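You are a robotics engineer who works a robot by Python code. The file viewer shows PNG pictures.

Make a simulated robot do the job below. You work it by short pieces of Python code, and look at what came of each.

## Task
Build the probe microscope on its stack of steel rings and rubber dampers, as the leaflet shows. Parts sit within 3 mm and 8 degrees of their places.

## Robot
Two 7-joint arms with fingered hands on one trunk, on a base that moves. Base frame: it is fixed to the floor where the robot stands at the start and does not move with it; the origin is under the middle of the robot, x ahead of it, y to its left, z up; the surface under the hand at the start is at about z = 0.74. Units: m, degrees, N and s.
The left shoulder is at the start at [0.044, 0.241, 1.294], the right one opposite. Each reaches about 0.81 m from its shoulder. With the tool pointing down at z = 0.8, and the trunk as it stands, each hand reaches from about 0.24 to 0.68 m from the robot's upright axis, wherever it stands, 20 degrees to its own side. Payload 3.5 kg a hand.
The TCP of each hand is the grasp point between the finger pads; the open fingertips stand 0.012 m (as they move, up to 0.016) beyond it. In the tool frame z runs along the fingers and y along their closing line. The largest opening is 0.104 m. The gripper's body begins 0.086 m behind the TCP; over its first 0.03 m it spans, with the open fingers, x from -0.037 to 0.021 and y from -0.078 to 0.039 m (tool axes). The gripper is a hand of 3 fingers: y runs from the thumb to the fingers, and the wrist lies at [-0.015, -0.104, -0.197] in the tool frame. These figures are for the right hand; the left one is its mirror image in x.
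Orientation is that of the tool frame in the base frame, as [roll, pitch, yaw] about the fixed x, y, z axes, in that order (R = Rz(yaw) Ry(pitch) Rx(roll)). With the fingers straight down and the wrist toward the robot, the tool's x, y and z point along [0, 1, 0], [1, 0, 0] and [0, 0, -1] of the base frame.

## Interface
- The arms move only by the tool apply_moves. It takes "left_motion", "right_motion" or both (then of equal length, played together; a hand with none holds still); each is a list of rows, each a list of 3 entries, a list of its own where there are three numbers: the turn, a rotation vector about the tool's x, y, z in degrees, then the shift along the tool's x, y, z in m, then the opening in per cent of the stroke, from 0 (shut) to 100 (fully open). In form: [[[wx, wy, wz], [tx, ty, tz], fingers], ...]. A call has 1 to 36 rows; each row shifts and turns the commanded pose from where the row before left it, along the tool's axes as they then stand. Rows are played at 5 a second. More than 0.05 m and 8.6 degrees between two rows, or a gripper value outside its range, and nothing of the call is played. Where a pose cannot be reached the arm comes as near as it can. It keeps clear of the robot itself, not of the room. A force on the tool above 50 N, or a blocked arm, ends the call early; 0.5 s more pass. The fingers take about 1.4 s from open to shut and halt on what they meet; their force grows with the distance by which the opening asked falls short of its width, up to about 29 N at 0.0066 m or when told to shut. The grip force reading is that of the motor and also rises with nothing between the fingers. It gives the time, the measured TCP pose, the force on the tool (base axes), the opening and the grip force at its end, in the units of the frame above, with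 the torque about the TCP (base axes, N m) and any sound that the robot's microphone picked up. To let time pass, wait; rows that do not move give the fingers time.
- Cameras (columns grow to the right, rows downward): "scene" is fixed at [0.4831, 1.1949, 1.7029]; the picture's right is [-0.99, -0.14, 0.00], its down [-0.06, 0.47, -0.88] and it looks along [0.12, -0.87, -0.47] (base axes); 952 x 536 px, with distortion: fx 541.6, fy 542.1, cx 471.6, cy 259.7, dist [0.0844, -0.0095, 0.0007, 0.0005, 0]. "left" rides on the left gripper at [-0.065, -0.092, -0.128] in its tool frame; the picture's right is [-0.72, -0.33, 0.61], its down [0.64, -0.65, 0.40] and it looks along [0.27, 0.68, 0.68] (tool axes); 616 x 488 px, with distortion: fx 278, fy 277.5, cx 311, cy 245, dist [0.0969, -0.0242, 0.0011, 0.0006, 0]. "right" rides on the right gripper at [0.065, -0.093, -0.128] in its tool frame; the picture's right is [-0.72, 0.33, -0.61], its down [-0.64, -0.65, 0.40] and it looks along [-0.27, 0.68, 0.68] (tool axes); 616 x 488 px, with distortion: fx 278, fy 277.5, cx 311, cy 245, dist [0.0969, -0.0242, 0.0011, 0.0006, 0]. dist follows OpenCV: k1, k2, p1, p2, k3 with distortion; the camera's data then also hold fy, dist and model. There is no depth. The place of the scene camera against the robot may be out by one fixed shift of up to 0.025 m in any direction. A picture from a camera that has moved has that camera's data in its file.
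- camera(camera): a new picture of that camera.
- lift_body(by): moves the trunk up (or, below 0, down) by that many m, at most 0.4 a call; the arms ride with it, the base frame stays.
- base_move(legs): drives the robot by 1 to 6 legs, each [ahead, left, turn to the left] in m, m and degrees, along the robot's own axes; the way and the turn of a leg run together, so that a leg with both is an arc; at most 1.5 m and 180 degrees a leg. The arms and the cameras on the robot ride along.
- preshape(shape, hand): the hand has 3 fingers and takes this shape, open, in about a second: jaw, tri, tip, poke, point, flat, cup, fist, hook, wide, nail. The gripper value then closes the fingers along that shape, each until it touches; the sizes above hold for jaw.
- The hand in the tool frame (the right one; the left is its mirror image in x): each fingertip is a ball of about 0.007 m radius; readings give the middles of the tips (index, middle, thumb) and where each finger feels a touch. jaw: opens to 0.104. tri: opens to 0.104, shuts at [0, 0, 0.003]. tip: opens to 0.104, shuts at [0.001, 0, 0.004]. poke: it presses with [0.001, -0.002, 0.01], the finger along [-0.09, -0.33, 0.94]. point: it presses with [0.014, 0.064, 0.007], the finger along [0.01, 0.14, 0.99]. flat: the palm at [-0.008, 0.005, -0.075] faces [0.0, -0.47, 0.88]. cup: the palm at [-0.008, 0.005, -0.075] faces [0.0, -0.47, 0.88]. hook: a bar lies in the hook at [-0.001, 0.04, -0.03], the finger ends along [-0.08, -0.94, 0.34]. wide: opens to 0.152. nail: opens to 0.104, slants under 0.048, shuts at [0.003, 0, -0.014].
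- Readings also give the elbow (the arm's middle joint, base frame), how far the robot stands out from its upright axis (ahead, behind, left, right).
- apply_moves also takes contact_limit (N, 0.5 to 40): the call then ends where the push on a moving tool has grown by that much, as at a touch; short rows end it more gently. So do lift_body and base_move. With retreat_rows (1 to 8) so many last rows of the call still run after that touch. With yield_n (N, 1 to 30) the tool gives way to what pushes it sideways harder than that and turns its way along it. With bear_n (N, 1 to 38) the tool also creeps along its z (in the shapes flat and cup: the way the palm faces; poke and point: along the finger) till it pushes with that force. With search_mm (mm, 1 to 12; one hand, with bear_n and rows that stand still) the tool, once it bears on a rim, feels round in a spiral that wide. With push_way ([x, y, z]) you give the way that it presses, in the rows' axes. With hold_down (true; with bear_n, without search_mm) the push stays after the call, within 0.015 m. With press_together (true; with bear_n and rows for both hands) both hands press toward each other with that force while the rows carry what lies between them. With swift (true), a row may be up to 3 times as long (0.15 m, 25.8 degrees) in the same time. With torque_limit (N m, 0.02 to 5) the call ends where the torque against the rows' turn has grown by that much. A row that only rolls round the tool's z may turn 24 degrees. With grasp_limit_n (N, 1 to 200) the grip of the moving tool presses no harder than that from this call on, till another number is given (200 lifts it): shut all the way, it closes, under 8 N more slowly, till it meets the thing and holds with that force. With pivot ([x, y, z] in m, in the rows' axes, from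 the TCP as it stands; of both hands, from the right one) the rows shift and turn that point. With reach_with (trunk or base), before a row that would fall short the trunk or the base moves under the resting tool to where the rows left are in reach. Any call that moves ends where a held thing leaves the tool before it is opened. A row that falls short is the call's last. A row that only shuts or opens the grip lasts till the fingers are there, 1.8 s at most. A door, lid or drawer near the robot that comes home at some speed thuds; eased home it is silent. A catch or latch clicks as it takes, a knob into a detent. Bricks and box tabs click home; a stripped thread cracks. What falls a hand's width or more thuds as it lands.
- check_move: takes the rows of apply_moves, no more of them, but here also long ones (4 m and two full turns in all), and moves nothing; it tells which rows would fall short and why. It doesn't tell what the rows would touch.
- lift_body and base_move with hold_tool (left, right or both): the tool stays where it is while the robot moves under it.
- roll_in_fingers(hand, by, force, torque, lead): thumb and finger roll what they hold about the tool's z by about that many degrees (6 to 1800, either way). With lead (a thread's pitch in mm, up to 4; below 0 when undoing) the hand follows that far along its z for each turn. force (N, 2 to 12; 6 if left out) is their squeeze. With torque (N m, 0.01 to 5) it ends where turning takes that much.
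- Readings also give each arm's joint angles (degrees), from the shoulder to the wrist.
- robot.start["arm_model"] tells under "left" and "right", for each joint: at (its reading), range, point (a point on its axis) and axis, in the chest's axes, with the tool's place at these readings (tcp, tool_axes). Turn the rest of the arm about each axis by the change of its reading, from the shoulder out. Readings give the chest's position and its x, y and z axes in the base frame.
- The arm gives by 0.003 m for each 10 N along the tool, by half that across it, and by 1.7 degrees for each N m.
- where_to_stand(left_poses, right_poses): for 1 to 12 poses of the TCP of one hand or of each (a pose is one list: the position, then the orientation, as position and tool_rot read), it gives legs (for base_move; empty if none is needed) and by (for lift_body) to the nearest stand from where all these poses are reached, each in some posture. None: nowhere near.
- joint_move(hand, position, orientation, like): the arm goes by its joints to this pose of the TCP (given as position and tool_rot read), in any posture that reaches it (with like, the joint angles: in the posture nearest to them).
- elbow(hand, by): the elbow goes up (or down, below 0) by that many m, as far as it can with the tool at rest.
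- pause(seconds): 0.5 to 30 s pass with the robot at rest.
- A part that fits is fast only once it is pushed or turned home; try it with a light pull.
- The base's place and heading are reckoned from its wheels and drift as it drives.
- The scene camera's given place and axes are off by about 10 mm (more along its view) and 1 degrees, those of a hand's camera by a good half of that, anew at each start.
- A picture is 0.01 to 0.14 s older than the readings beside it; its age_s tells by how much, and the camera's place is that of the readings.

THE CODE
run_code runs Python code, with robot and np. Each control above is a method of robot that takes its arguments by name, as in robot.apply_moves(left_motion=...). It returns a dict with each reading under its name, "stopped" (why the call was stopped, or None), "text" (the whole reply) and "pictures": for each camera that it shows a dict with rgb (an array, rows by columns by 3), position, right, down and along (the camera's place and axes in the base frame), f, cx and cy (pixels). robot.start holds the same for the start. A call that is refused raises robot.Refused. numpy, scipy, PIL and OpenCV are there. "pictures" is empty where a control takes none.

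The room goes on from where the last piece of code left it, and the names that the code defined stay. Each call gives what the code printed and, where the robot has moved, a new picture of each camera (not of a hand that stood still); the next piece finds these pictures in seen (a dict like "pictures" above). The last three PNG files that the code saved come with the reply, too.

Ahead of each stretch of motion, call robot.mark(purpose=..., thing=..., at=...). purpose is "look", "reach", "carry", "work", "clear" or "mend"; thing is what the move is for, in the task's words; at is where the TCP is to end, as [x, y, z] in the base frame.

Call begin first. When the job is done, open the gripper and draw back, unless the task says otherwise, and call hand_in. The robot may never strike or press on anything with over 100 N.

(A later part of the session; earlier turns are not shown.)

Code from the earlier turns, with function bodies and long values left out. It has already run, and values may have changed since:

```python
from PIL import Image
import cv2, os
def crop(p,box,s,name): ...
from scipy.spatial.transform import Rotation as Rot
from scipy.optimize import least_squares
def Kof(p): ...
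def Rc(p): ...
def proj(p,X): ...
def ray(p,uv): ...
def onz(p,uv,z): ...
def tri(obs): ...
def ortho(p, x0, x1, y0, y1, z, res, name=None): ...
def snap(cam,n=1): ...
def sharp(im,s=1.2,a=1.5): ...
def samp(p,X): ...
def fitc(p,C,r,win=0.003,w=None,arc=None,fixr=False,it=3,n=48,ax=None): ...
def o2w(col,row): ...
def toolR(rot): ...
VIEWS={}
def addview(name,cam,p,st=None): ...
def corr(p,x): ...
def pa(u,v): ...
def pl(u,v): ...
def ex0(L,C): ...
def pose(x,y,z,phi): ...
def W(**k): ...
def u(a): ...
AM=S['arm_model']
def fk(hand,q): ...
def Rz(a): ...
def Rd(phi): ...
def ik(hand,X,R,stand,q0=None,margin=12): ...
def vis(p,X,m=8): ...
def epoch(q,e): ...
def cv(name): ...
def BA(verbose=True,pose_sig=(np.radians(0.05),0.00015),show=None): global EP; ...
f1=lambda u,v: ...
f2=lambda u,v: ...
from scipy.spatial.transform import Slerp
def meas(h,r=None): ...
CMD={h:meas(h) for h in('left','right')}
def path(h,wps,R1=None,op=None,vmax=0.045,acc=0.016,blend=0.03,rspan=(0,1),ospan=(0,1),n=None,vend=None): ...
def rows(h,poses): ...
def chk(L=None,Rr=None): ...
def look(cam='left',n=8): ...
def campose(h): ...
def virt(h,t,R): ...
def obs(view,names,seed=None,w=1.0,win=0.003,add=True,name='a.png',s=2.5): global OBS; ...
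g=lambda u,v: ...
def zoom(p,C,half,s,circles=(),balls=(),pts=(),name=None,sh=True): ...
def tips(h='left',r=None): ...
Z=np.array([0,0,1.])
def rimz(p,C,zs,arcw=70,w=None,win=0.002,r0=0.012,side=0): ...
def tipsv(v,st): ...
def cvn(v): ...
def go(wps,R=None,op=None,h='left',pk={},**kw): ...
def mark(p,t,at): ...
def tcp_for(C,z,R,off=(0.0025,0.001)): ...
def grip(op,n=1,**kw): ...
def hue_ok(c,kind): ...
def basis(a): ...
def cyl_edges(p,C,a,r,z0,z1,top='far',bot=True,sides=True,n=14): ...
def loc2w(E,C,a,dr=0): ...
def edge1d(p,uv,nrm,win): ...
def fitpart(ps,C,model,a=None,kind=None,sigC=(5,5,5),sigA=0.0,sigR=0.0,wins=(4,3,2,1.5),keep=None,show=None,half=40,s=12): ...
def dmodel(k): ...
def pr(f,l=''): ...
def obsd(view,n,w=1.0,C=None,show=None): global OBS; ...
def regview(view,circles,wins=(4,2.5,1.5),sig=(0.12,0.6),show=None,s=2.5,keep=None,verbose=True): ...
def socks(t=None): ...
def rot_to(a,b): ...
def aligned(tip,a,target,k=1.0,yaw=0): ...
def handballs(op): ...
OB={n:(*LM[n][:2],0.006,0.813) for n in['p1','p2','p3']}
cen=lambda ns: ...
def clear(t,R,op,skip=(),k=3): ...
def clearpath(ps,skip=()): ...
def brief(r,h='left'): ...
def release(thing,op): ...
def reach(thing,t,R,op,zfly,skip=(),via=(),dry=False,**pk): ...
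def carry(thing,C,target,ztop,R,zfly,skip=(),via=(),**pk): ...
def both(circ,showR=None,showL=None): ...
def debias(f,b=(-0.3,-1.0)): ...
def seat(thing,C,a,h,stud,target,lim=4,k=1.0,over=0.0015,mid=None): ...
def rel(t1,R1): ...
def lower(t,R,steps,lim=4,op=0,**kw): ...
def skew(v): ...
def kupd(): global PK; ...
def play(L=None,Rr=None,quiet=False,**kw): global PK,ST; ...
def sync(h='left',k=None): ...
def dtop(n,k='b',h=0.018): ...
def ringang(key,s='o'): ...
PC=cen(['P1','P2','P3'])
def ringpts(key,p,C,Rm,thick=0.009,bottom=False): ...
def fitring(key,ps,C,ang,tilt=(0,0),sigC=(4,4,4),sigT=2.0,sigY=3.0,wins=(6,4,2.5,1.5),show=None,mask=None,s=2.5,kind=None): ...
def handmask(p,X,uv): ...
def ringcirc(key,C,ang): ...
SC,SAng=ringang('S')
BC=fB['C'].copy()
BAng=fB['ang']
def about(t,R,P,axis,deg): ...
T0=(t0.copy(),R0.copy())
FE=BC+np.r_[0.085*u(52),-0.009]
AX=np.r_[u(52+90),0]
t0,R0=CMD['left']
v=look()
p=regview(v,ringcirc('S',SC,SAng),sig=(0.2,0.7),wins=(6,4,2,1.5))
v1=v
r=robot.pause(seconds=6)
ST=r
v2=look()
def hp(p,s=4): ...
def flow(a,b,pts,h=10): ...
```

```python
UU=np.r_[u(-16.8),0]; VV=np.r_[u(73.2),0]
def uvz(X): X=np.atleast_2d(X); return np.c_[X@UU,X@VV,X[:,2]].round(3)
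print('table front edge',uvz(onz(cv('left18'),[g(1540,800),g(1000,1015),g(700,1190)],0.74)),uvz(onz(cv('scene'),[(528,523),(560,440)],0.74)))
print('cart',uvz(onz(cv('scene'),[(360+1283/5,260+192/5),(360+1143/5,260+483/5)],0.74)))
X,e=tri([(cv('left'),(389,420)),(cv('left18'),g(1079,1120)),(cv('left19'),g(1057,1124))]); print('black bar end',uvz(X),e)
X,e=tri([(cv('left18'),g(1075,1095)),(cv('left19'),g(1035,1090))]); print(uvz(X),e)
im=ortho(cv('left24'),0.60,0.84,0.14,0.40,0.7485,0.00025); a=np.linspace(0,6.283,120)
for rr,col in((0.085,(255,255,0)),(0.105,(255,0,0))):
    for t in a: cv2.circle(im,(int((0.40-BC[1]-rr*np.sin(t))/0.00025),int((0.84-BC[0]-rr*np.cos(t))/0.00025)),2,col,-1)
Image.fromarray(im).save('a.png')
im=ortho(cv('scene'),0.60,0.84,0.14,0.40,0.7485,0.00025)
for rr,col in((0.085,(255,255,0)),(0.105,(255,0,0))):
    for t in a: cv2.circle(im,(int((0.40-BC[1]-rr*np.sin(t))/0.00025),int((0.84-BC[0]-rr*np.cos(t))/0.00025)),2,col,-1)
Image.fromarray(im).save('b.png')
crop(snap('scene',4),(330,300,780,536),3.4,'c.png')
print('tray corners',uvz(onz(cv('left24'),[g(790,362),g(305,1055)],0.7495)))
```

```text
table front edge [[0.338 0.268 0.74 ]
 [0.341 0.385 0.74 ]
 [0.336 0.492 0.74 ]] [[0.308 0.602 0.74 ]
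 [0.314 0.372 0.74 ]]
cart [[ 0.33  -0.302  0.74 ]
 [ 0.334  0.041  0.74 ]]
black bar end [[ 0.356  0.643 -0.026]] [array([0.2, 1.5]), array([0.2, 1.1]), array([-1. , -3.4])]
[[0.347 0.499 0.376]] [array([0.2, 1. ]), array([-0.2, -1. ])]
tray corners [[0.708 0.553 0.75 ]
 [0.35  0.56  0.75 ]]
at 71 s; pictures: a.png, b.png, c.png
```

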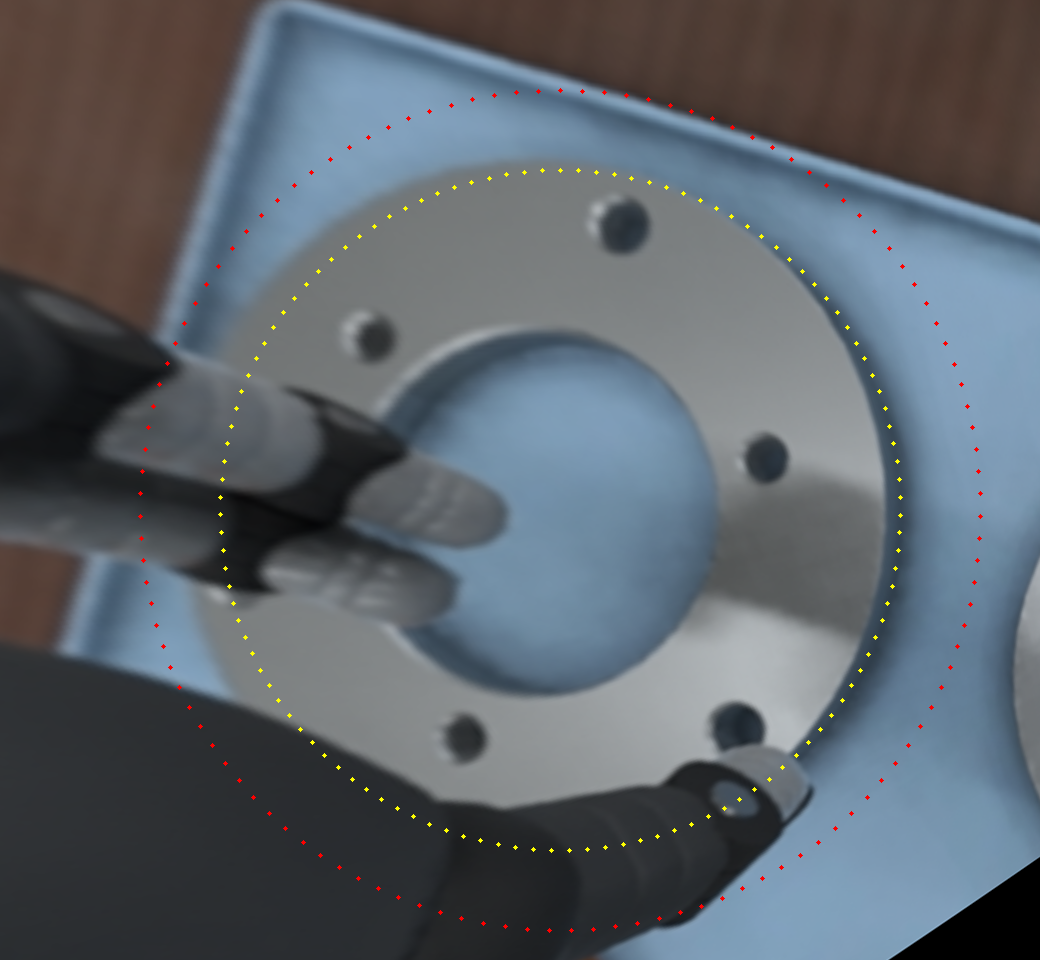

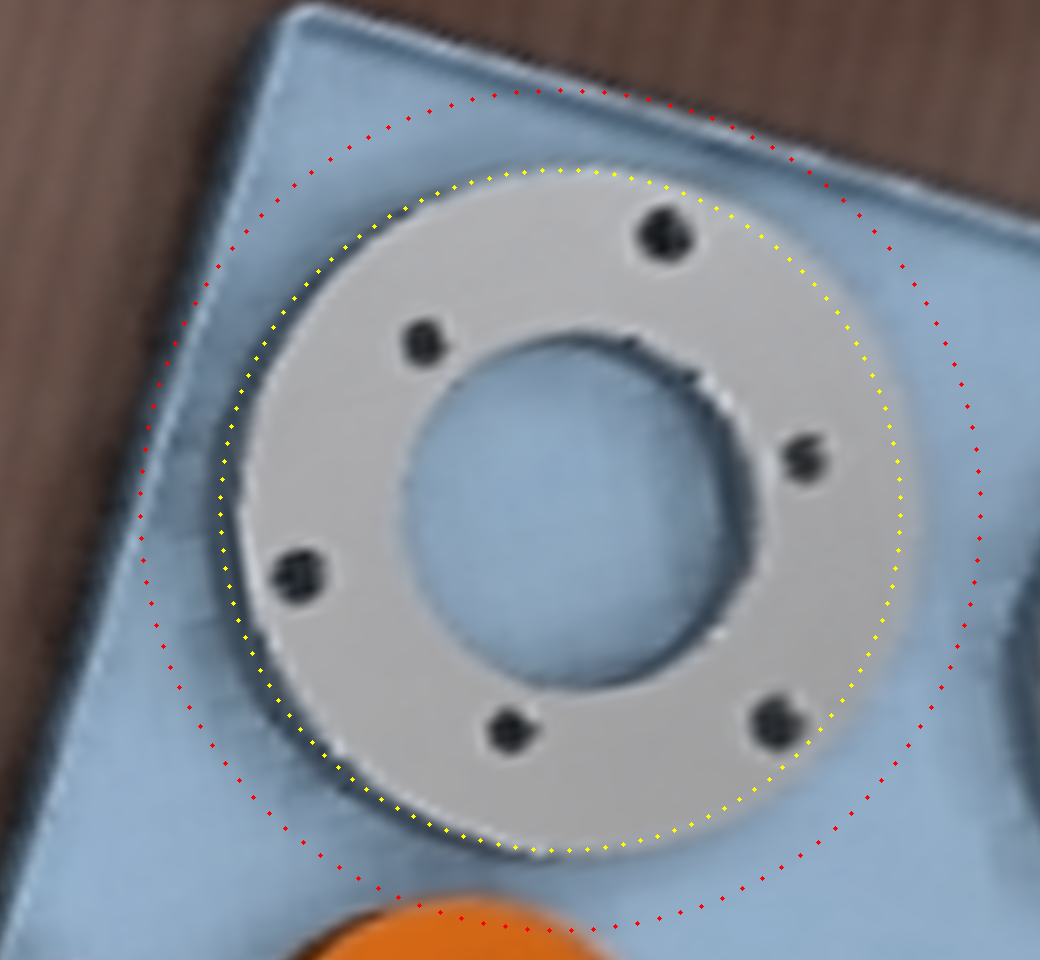

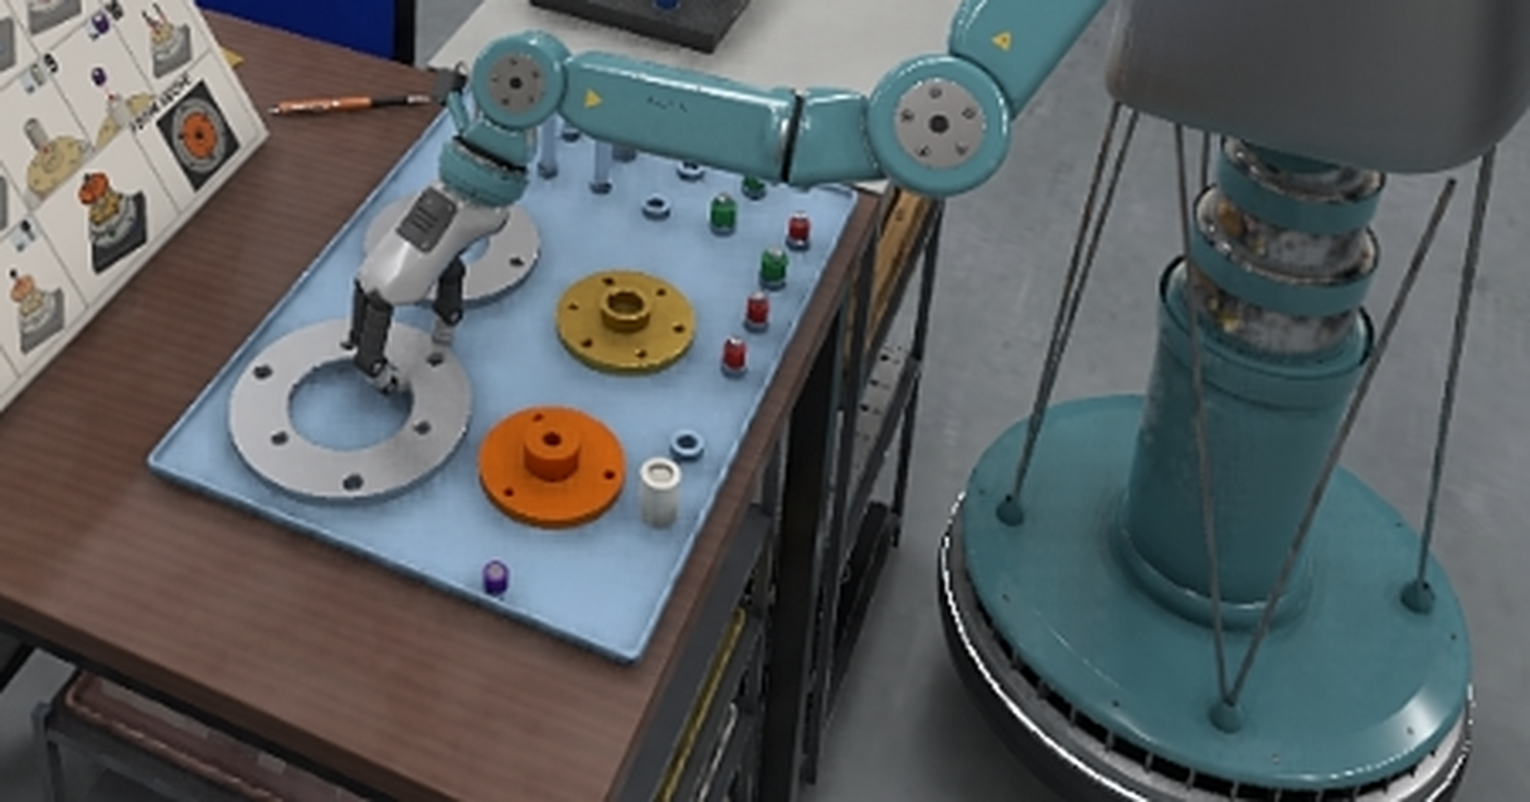

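```python
def chestof(stand):
    bx,by,h,dz=stand; k=-dz/0.12; tilt=3.85+k*(8.8-3.85); off=0.0246+k*(0.0535-0.0246)
    return np.array([bx,by,0])+Rz(h)@np.array([off,0,1.2955+dz]),Rz(h)@Rot.from_euler('y',tilt,degrees=True).as_matrix()
def ik(hand,X,R,stand,q0=None,margin=15):
    c,Rch=chestof(stand); Xc=Rch.T@(np.array(X)-c); Rcc=Rch.T@R; rg=np.array(AM[hand]['range']); q0=np.array(q0 if q0 is not None else [40,40,-10,70,60,-60,-40.])
    def f(q):
        p,Rq,_=fk(hand,q); return np.r_[(p-Xc)*1000,Rot.from_matrix(Rq@Rcc.T).as_rotvec()*200,(q-q0)*0.003,np.maximum(0,margin-np.minimum(q-rg[:,0],rg[:,1]-q))*0.05]
    o=least_squares(f,np.clip(q0,rg[:,0]+1,rg[:,1]-1),bounds=(rg[:,0],rg[:,1]),max_nfev=80)
    return o.x,np.linalg.norm(o.fun[:6]),Rch@fk(hand,o.x)[2][3]+c
def pair(C,thL,z,rad=0.0635,dth=180):
    RL,RR=Rd(thL-180),Rd(thL-dth+180)
    return (np.r_[C[:2]+rad*u(thL),z]-RL@[0.002,0,0],RL),(np.r_[C[:2]+rad*u(thL-dth),z]+RR@[0.002,0,0],RR)
BC2=BC+0.010*np.r_[u(232),0]
def test(C,thL,zs,stand):
    s=''
    for z in zs:
        for h,(t,R) in zip(('left','right'),pair(C,thL,z)):
            q,e,el=ik(h,t,R,stand); s+=f'\n     {h} z{z} e{e:4.1f} {np.round(q).astype(int)} el{el.round(2)}'
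    print(np.round(stand,3),'u,v',uvz([stand[0],stand[1],0])[0,:2],s)
for ub,vb,h,dz,th in[(0.05,0.37,-3,-0.12,88),(0.05,0.37,-3,-0.17,88),(0.05,0.42,-10,-0.17,82),(0.05,0.30,0,-0.17,90)]:
    b=ub*UU+vb*VV; test(BC2,th,[0.756,0.85],(b[0],b[1],h,dz))
    b=b+(PC-BC2); b=b-UU*(b@UU-ub); test(PC,th-1.6,[0.795],(b[0],b[1],h-1.6,dz))
```

```text
[ 0.155  0.34  -3.    -0.12 ] u,v [0.05 0.37] 
     left z0.756 e 0.0 [ 60   3 -49  47  71 -68 -66] el[0.49 0.56 1.  ]
     right z0.756 e 0.0 [ 54  13 -32  53  67 -80 -77] el[0.44 0.03 0.98]
     left z0.85 e 0.0 [ 66  10 -52  63  75 -75 -52] el[0.5  0.59 1.02]
     right z0.85 e 0.0 [ 59  19 -37  68  74 -87 -64] el[0.45 0.   1.  ]
[-0.028 -0.265 -4.6   -0.12 ] u,v [ 0.05  -0.262] 
     left z0.795 e 0.0 [ 64   5 -48  48  73 -72 -65] el[ 0.32 -0.05  1.02]
     right z0.795 e 0.0 [ 60  13 -38  52  72 -81 -74] el[ 0.27 -0.58  1.  ]
[ 0.155  0.34  -3.    -0.17 ] u,v [0.05 0.37] 
     left z0.756 e 0.0 [ 62   9 -50  63  71 -73 -55] el[0.5  0.59 0.95]
     right z0.756 e 0.0 [ 56  19 -36  67  71 -84 -67] el[0.45 0.   0.93]
     left z0.85 e 0.0 [ 71  12 -52  72  77 -79 -44] el[0.52 0.6  0.99]
     right z0.85 e 0.0 [ 62  20 -33  76  74 -94 -56] el[ 0.46 -0.01  0.96]
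[-0.028 -0.265 -4.6   -0.17 ] u,v [ 0.05  -0.262] 
     left z0.795 e 0.0 [ 66   8 -47  61  72 -78 -55] el[ 0.34 -0.03  0.97]
     right z0.795 e 0.0 [ 63  18 -41  65  76 -84 -64] el[ 0.28 -0.61  0.96]
[  0.169   0.388 -10.     -0.17 ] u,v [0.05 0.42] 
     left z0.756 e 0.0 [ 62  13 -53  67  74 -71 -53] el[0.54 0.61 0.95]
     right z0.756 e 0.0 [ 57  17 -37  67  70 -84 -66] el[0.42 0.03 0.93]
     left z0.85 e 0.0 [ 67  14 -47  76  74 -82 -43] el[0.56 0.62 0.97]
     right z0.85 e 0.0 [ 64  19 -37  76  75 -92 -55] el[0.44 0.01 0.96]
[ -0.013  -0.218 -11.6    -0.17 ] u,v [ 0.05  -0.212] 
     left z0.795 e 0.0 [ 63  10 -42  66  69 -81 -54] el[ 0.37 -0.01  0.95]
     right z0.795 e 0.0 [ 64  16 -41  64  75 -84 -63] el[ 0.25 -0.58  0.96]
[ 0.135  0.273  0.    -0.17 ] u,v [0.05 0.3 ] 
     left z0.756 e 0.0 [ 64  11 -49  58  75 -74 -62] el[0.47 0.55 0.96]
     right z0.756 e 0.0 [ 60  13 -39  61  70 -81 -66] el[ 0.46 -0.02  0.94]
     left z0.85 e 0.0 [ 69  12 -43  68  74 -85 -52] el[0.48 0.56 0.98]
     right z0.85 e 0.0 [ 66  15 -37  70  73 -90 -55] el[ 0.48 -0.03  0.97]
[-0.048 -0.332 -1.6   -0.17 ] u,v [ 0.05  -0.332] 
     left z0.795 e 0.0 [ 67   9 -42  57  71 -81 -62] el[ 0.31 -0.07  0.97]
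     right z0.795 e 0.0 [ 68  13 -45  58  76 -80 -63] el[ 0.29 -0.63  0.97]
at 71 s; pictures: none, as the robot has not moved
```

```python
bx,by,h=ST['robot x, y, heading']; Cv=np.r_[np.array([bx,by])+0.555*u(h-4),0]
(tl,Rl),(tr,Rr)=pair(Cv,h+91,0.86); CMD['right']=meas('right')
def lin(h,t,R,op,n):
    p0,R0=CMD[h]; sl=Slerp([0,1],Rot.from_matrix([R0,R])); return [(p0+(t-p0)*k/n,sl(k/n).as_matrix(),op) for k in range(1,n+1)]
for gap in(0.0,0.01):
    dl=np.r_[u(h+91),0]
    L=lin('left',tl+dl*0.08,Rl,52,8)+[(tl+dl*g_,Rl,52) for g_ in(0.04,0.02,0.01,gap)]; Rr_=lin('right',tr-dl*0.08,Rr,52,8)+[(tr-dl*g_,Rr,52) for g_ in(0.04,0.02,0.01,gap)]
    chk(L,Rr_); print()
```

```text
every row is in reach
left fingertips at the last pose, as now bent (base frame): [[0.45, -0.444, 0.858], [0.464, -0.453, 0.858], [0.48, -0.403, 0.859]]
right fingertips at the last pose, as now bent (base frame): [[0.405, -0.522, 0.857], [0.42, -0.53, 0.857], [0.395, -0.552, 0.858]]

every row is in reach
left fingertips at the last pose, as now bent (base frame): [[0.455, -0.435, 0.858], [0.469, -0.444, 0.858], [0.485, -0.395, 0.859]]
right fingertips at the last pose, as now bent (base frame): [[0.4, -0.53, 0.857], [0.415, -0.539, 0.857], [0.39, -0.56, 0.858]]
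at 71 s; pictures: scene
```

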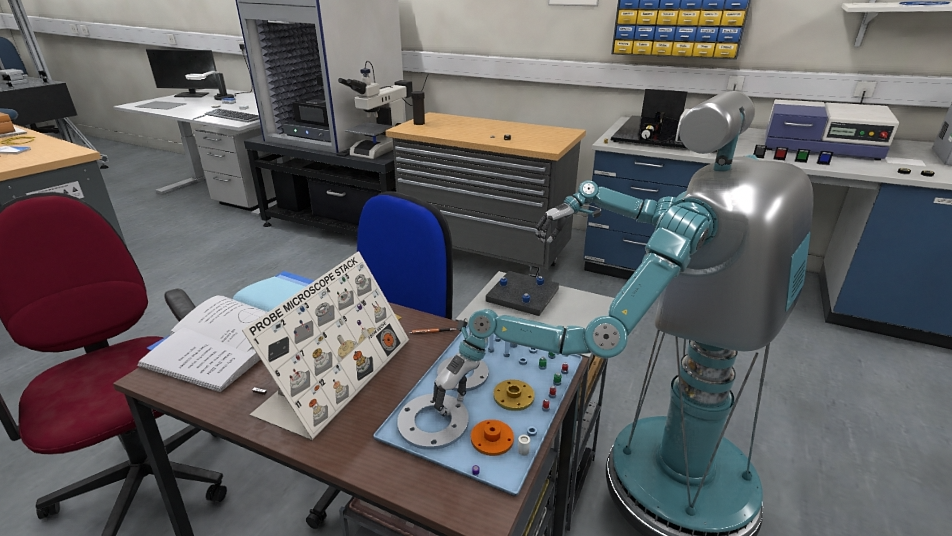

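```python
t0,R0=CMD['left']; d=np.r_[u(232),0]; tE=np.r_[T0[0][:2],0.7568]+0.010*d; mark('mend','large steel ring',tE)
sl=Slerp([0,1],Rot.from_matrix([R0,Rd(52)]))
ps=[(t0+d*0.002,R0,0),(t0+d*0.005,R0,0),(t0+d*0.008-0.0005*Z,sl(0.2).as_matrix(),0),(t0+d*0.010-0.0015*Z,sl(0.6).as_matrix(),0),(tE+0.0003*Z,Rd(52),0)]
r=play(ps); r=grip(52)
v=look(); p=regview(v,ringcirc('S',SC,SAng),sig=(0.2,0.7),wins=(6,4,2,1.5))
fB=fitring('B',[p],BC2,BAng,sigC=(4,4,0.2),sigT=0.05,wins=(9,6,4,2.5,1.5),mask=handmask,show='a.png')
```

```text
t=72.4 left stop=stopped in row 5 (left hand): the held thing left the tool; the commanded pose is now the measured one pos=[0.6714 0.2007 0.7654] rot=[-178.0, 0.2, 141.9] err=[2.4 0.5 8.3] [-1.7  1.1 -0.1] F=[0.9, 0.0, 2.0] M=[-0.02, -0.02, -0.03] open=0.0114 grip=20.5
   tips [[-0.0051, 0.0063, 0.0005], [0.0103, 0.0051, 0.0009], [-0.0003, -0.0013, -0.0023]] q [15.2, 43.0, 16.0, 74.9, 7.9, -78.0, 62.6] elb [0.3209, 0.1543, 0.9609]
t=74.9 left stop=None pos=[0.6725 0.2014 0.7674] rot=[-178.0, 0.2, 141.9] err=[1.1 0.7 2. ] [-0.  0. -0.] F=[-1.2, 0.2, 0.8] M=[-0.02, 0.0, 0.02] open=0.0545 grip=0.0
   tips [[-0.0057, 0.0332, 0.0039], [0.0106, 0.0351, 0.0044], [-0.0004, -0.0349, 0.0031]] q [15.4, 43.2, 16.0, 74.9, 8.1, -78.4, 62.4] elb [0.3219, 0.1575, 0.9609]
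   > left_mean force: [0.17, 0.03, 0.67]
reg left31 [-0.19  0.23 -0.07] [-0.8 -0.7  1.4] n [17, 19] mad 0.4
ring B [0.7091 0.2544 0.7543] ang -16.36 tilt [-0.1  -0.04] dr [ 0.36  0.6  -0.25 -0.73] n [138] mad [0.28] sd [0.07 0.17 0.14] [0.04 0.04 0.07]
at 75 s; pictures: scene, left, a.png
```

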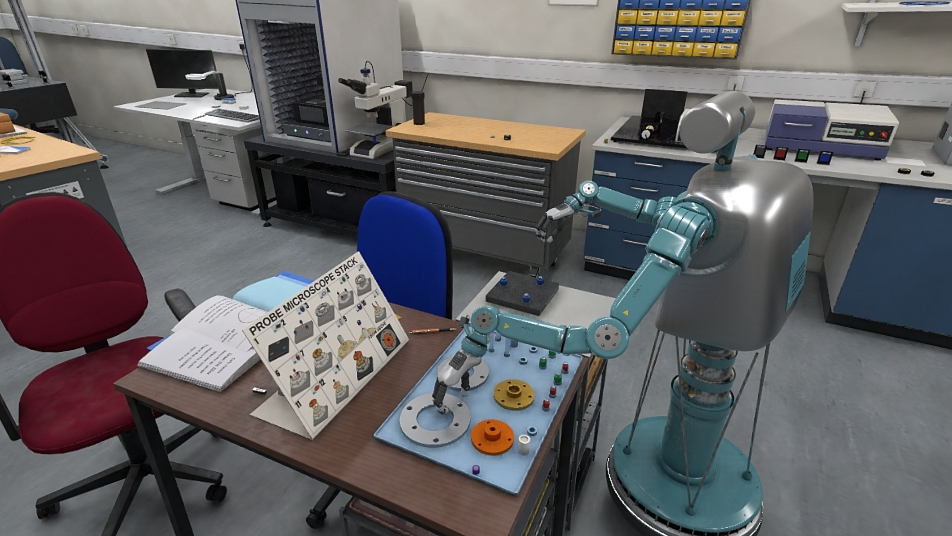

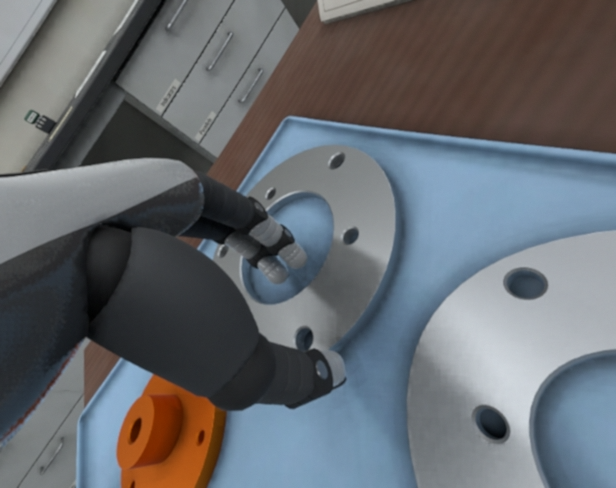

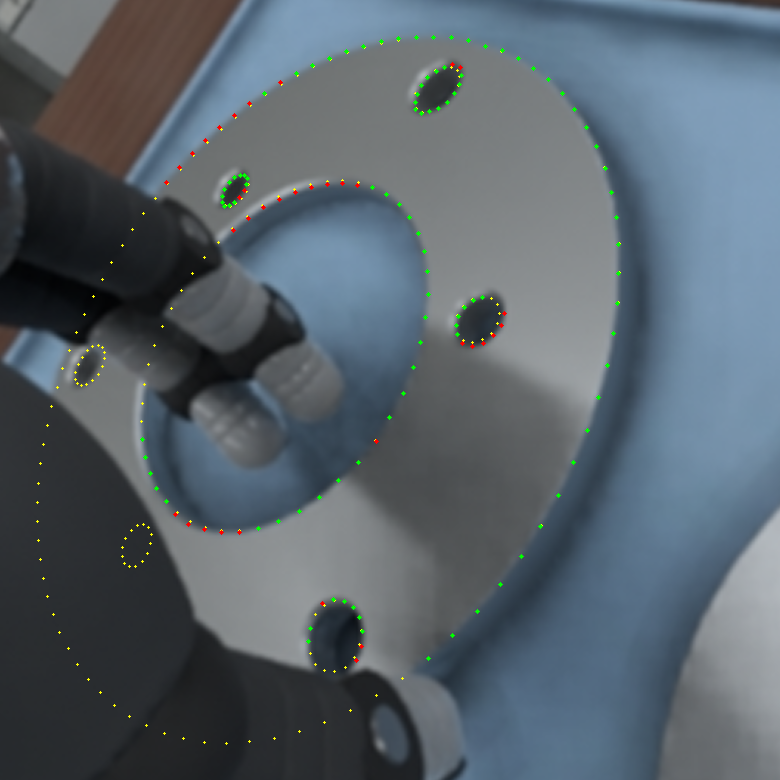

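```python
BC=fB['C'].copy(); BC[2]=0.7539; BAng=fB['ang']; OB['B']=(BC[0],BC[1],0.085,0.755)
for ub,vb,h,dz,th in[(0.045,0.33,3,-0.12,95),(0.045,0.36,3,-0.12,95),(0.045,0.33,6,-0.12,95)]:
    b=ub*UU+vb*VV; test(BC,th,[0.752],(b[0],b[1],h,dz))
    b=b+(PC-BC); b=b-UU*(b@UU-ub); test(PC,th-2.2,[0.795],(b[0],b[1],h-2.2,dz))
```

```text
[ 0.138  0.303  3.    -0.12 ] u,v [0.045 0.33 ] 
     left z0.752 e 0.0 [ 62  -3 -45  36  68 -66 -70] el[0.45 0.52 1.01]
     right z0.752 e 0.0 [ 57  12 -31  44  67 -81 -85] el[0.47 0.03 0.99]
[-0.045 -0.305  0.8   -0.12 ] u,v [ 0.045 -0.305] 
     left z0.795 e 0.0 [ 68   2 -53  41  77 -68 -66] el[ 0.29 -0.07  1.03]
     right z0.795 e 0.0 [ 63  11 -34  44  69 -83 -80] el[ 0.29 -0.58  1.02]
[ 0.147  0.332  3.    -0.12 ] u,v [0.045 0.36 ] 
     left z0.752 e 0.0 [ 63  -4 -53  37  73 -63 -66] el[0.46 0.54 1.01]
     right z0.752 e 0.0 [ 54  15 -28  49  67 -84 -85] el[0.46 0.04 0.98]
[-0.036 -0.277  0.8   -0.12 ] u,v [ 0.045 -0.275] 
     left z0.795 e 0.0 [ 70   1 -62  41  84 -64 -62] el[ 0.3  -0.05  1.04]
     right z0.795 e 0.0 [ 60  15 -31  49  69 -86 -80] el[ 0.29 -0.57  1.  ]
[ 0.138  0.303  6.    -0.12 ] u,v [0.045 0.33 ] 
     left z0.752 e 0.0 [ 69 -10 -55  20  80 -62 -78] el[0.46 0.5  1.04]
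     right z0.752 e 0.0 [ 53  17 -29  51  68 -82 -82] el[0.47 0.02 0.98]
[-0.045 -0.305  3.8   -0.12 ] u,v [ 0.045 -0.305] 
     left z0.795 e 0.0 [ 70  -7 -45  28  71 -70 -73] el[ 0.28 -0.1   1.05]
     right z0.795 e 0.0 [ 59  16 -33  51  70 -84 -77] el[ 0.29 -0.59  1.  ]
at 75 s; pictures: none, as the robot has not moved
```

```python
def arcleg(st,goal):
    x,y,h=st; th=np.radians(goal[2]-h); d=(Rz(-h)@[goal[0]-x,goal[1]-y,0])[:2]
    V=np.eye(2) if abs(th)<1e-4 else np.array([[np.sin(th),-(1-np.cos(th))],[1-np.cos(th),np.sin(th)]])/th
    a=np.linalg.solve(V,d); return [float(a[0]),float(a[1]),float(np.degrees(th))]
b=0.047*UU+0.33*VV; G1=(b[0],b[1],1.0); st=ST['robot x, y, heading']; dh=G1[2]-st[2]
trp=np.r_[st[:2],0]+Rz(-dh)@(np.array([0.70,0.115,0.87])-np.r_[G1[:2],0]); Rrp=Rd(95-dh); print(trp)
CMD['left']=meas('left'); CMD['right']=meas('right'); t0=CMD['left'][0]
L=path('left',[t0+0.07*Z,[0.672,0.30,0.86]],Rd(-12),50,blend=0.04,acc=0.012,rspan=(0.15,1)); Rr_=path('right',[trp],Rrp,50,n=len(L)); print(len(L)); c=chk(L,Rr_)
if c['text'].startswith('every'):
    mark('reach','large steel ring',[0.703,0.318,0.755]); r=play(L,Rr_)
```

```text
[ 0.3585 -0.6205  0.87  ]
13
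every row is in reach
left fingertips at the last pose, as now bent (base frame): [[0.703, 0.287, 0.853], [0.707, 0.303, 0.853], [0.636, 0.307, 0.854]]
right fingertips at the last pose, as now bent (base frame): [[0.359, -0.605, 0.867], [0.374, -0.612, 0.867], [0.35, -0.635, 0.868]]
t=77.8 right stop=None pos=[ 0.3577 -0.6203  0.8727] rot=[180.0, 0.1, 153.0] err=[-0.8  0.2  2.7] [-0.  -0.1 -0.3] F=[0.7, 0.2, 0.2] M=[0.02, 0.02, -0.03] open=0.0503 grip=0.0
   tips [[0.006, 0.0336, 0.0045], [-0.0112, 0.033, 0.0036], [-0.0012, -0.0329, 0.0027]] q [62.0, 27.1, -35.8, 65.8, 80.9, -92.7, -71.6] elb [0.0611, -0.6348, 1.0228]
t=77.8 left stop=None pos=[0.6696 0.2994 0.8573] rot=[-179.9, -0.3, 78.0] err=[-2.4 -0.6 -2.7] [0.3 0.  0. ] F=[0.4, 0.7, 0.6] M=[-0.01, 0.01, 0.04] open=0.0529 grip=0.1
   tips [[-0.0067, 0.0326, 0.004], [0.0116, 0.0329, 0.0041], [-0.0004, -0.0349, 0.0031]] q [-0.2, 61.5, 39.1, 57.9, 69.1, -63.8, -31.3] elb [0.3108, 0.2358, 1.0432]
at 78 s; pictures: scene, right, left
```

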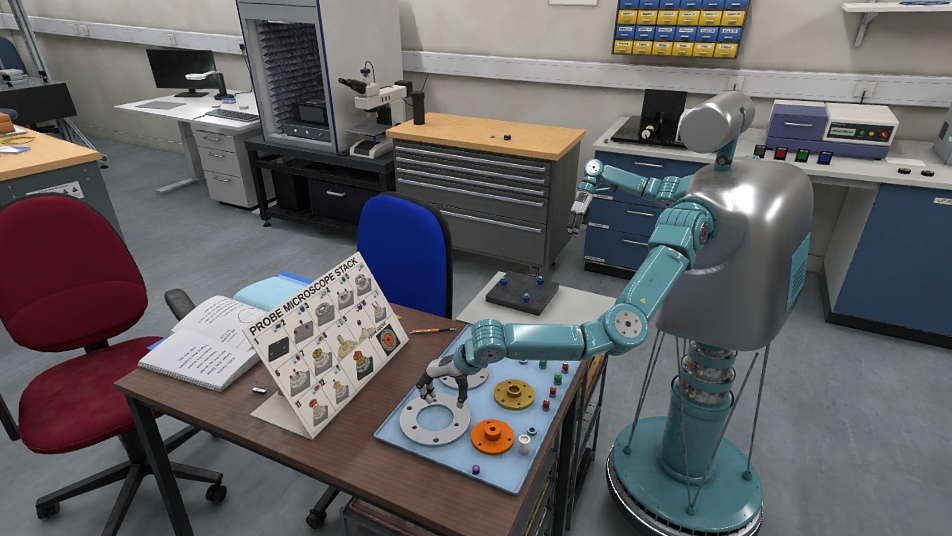

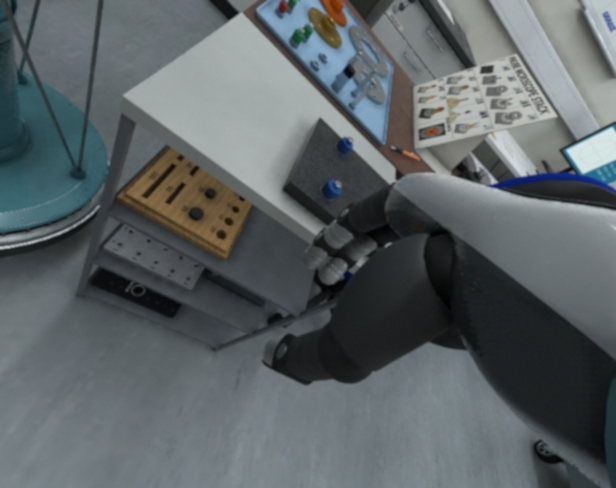

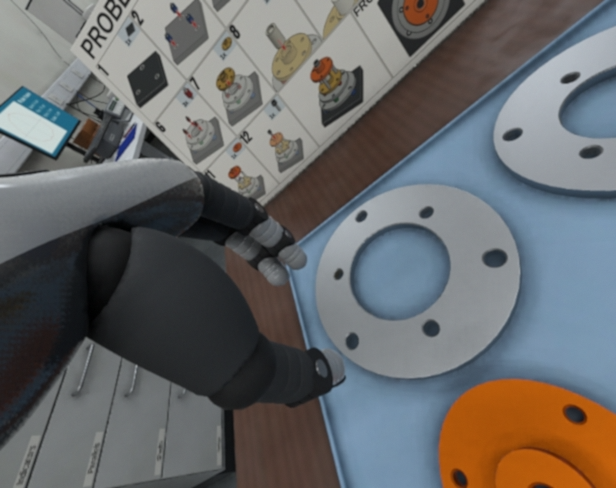

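```python
vleaf=look(n=16); crop(sharp(VIEWS[vleaf]['p']['rgb'],1.2,1.2),(140,0,460,210),5,'b.png')
st=ST['robot x, y, heading']; mid=((st[0]+G1[0])/2-0.008*UU[0],(st[1]+G1[1])/2-0.008*UU[1],(st[2]+G1[2])/2)
legs=[arcleg(st,mid),arcleg(mid,G1)]; print(legs,G1)
r=robot.base_move(legs=legs,hold_tool='left'); ST=r; print(r['text'])
CMD['left']=meas('left'); CMD['right']=meas('right'); PK=np.diag([0.0007]*3+[np.radians(0.2)]*3)**2
```

```text
[[-0.02531288820667152, 0.24721056532644714, 15.85], [0.0589809390125347, 0.24197231886797138, 15.85]] (np.float64(0.1403745093756828), np.float64(0.30233093972919206), 1.0)
time_s: 88.4
left_position: [0.6725, 0.3039, 0.8574]
left_tool_rot: [-179.9, -0.1, 77.9]
left_force: [0.4, 0.6, -0.2]
left_moment: [0.02, 0.0, -0.03]
left_opening: 0.0529
left_finger_force: 0.1
left_shape: jaw
left_fingertips: [[-0.0067, 0.0326, 0.004], [0.0116, 0.0329, 0.0041], [-0.0004, -0.0349, 0.0031]]
left_joint angles: [45.5, 1.4, -45.2, 95.8, 6.6, -89.7, 35.2]
left_elbow: [0.4128, 0.5388, 0.9412]
right_position: [0.7018, 0.1147, 0.8728]
right_tool_rot: [-179.9, 0.0, -175.5]
right_force: [0.2, 0.6, -0.8]
right_moment: [-0.01, 0.0, 0.01]
right_opening: 0.0507
right_finger_force: 0.1
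right_shape: jaw
right_fingertips: [[0.006, 0.0336, 0.0045], [-0.0112, 0.033, 0.0036], [0.0004, -0.0337, 0.0036]]
right_joint angles: [62.0, 27.2, -35.8, 66.0, 80.9, -92.7, -71.4]
right_elbow: [0.4553, -0.0546, 1.024]
trunk travel left (down, up): [-0.269, 0.485]
robot x, y, heading: [0.141, 0.3075, 0.7]
stands out: [0.626, 0.24, 0.306, 0.437]
chest position: [0.1967, 0.3075, 1.1747]
chest axes: [[0.988, 0.0118, -0.1538], [-0.0119, 0.9999, 0.0001], [0.1538, 0.0017, 0.9881]]
at 88 s; pictures: scene, right, left, b.png
```

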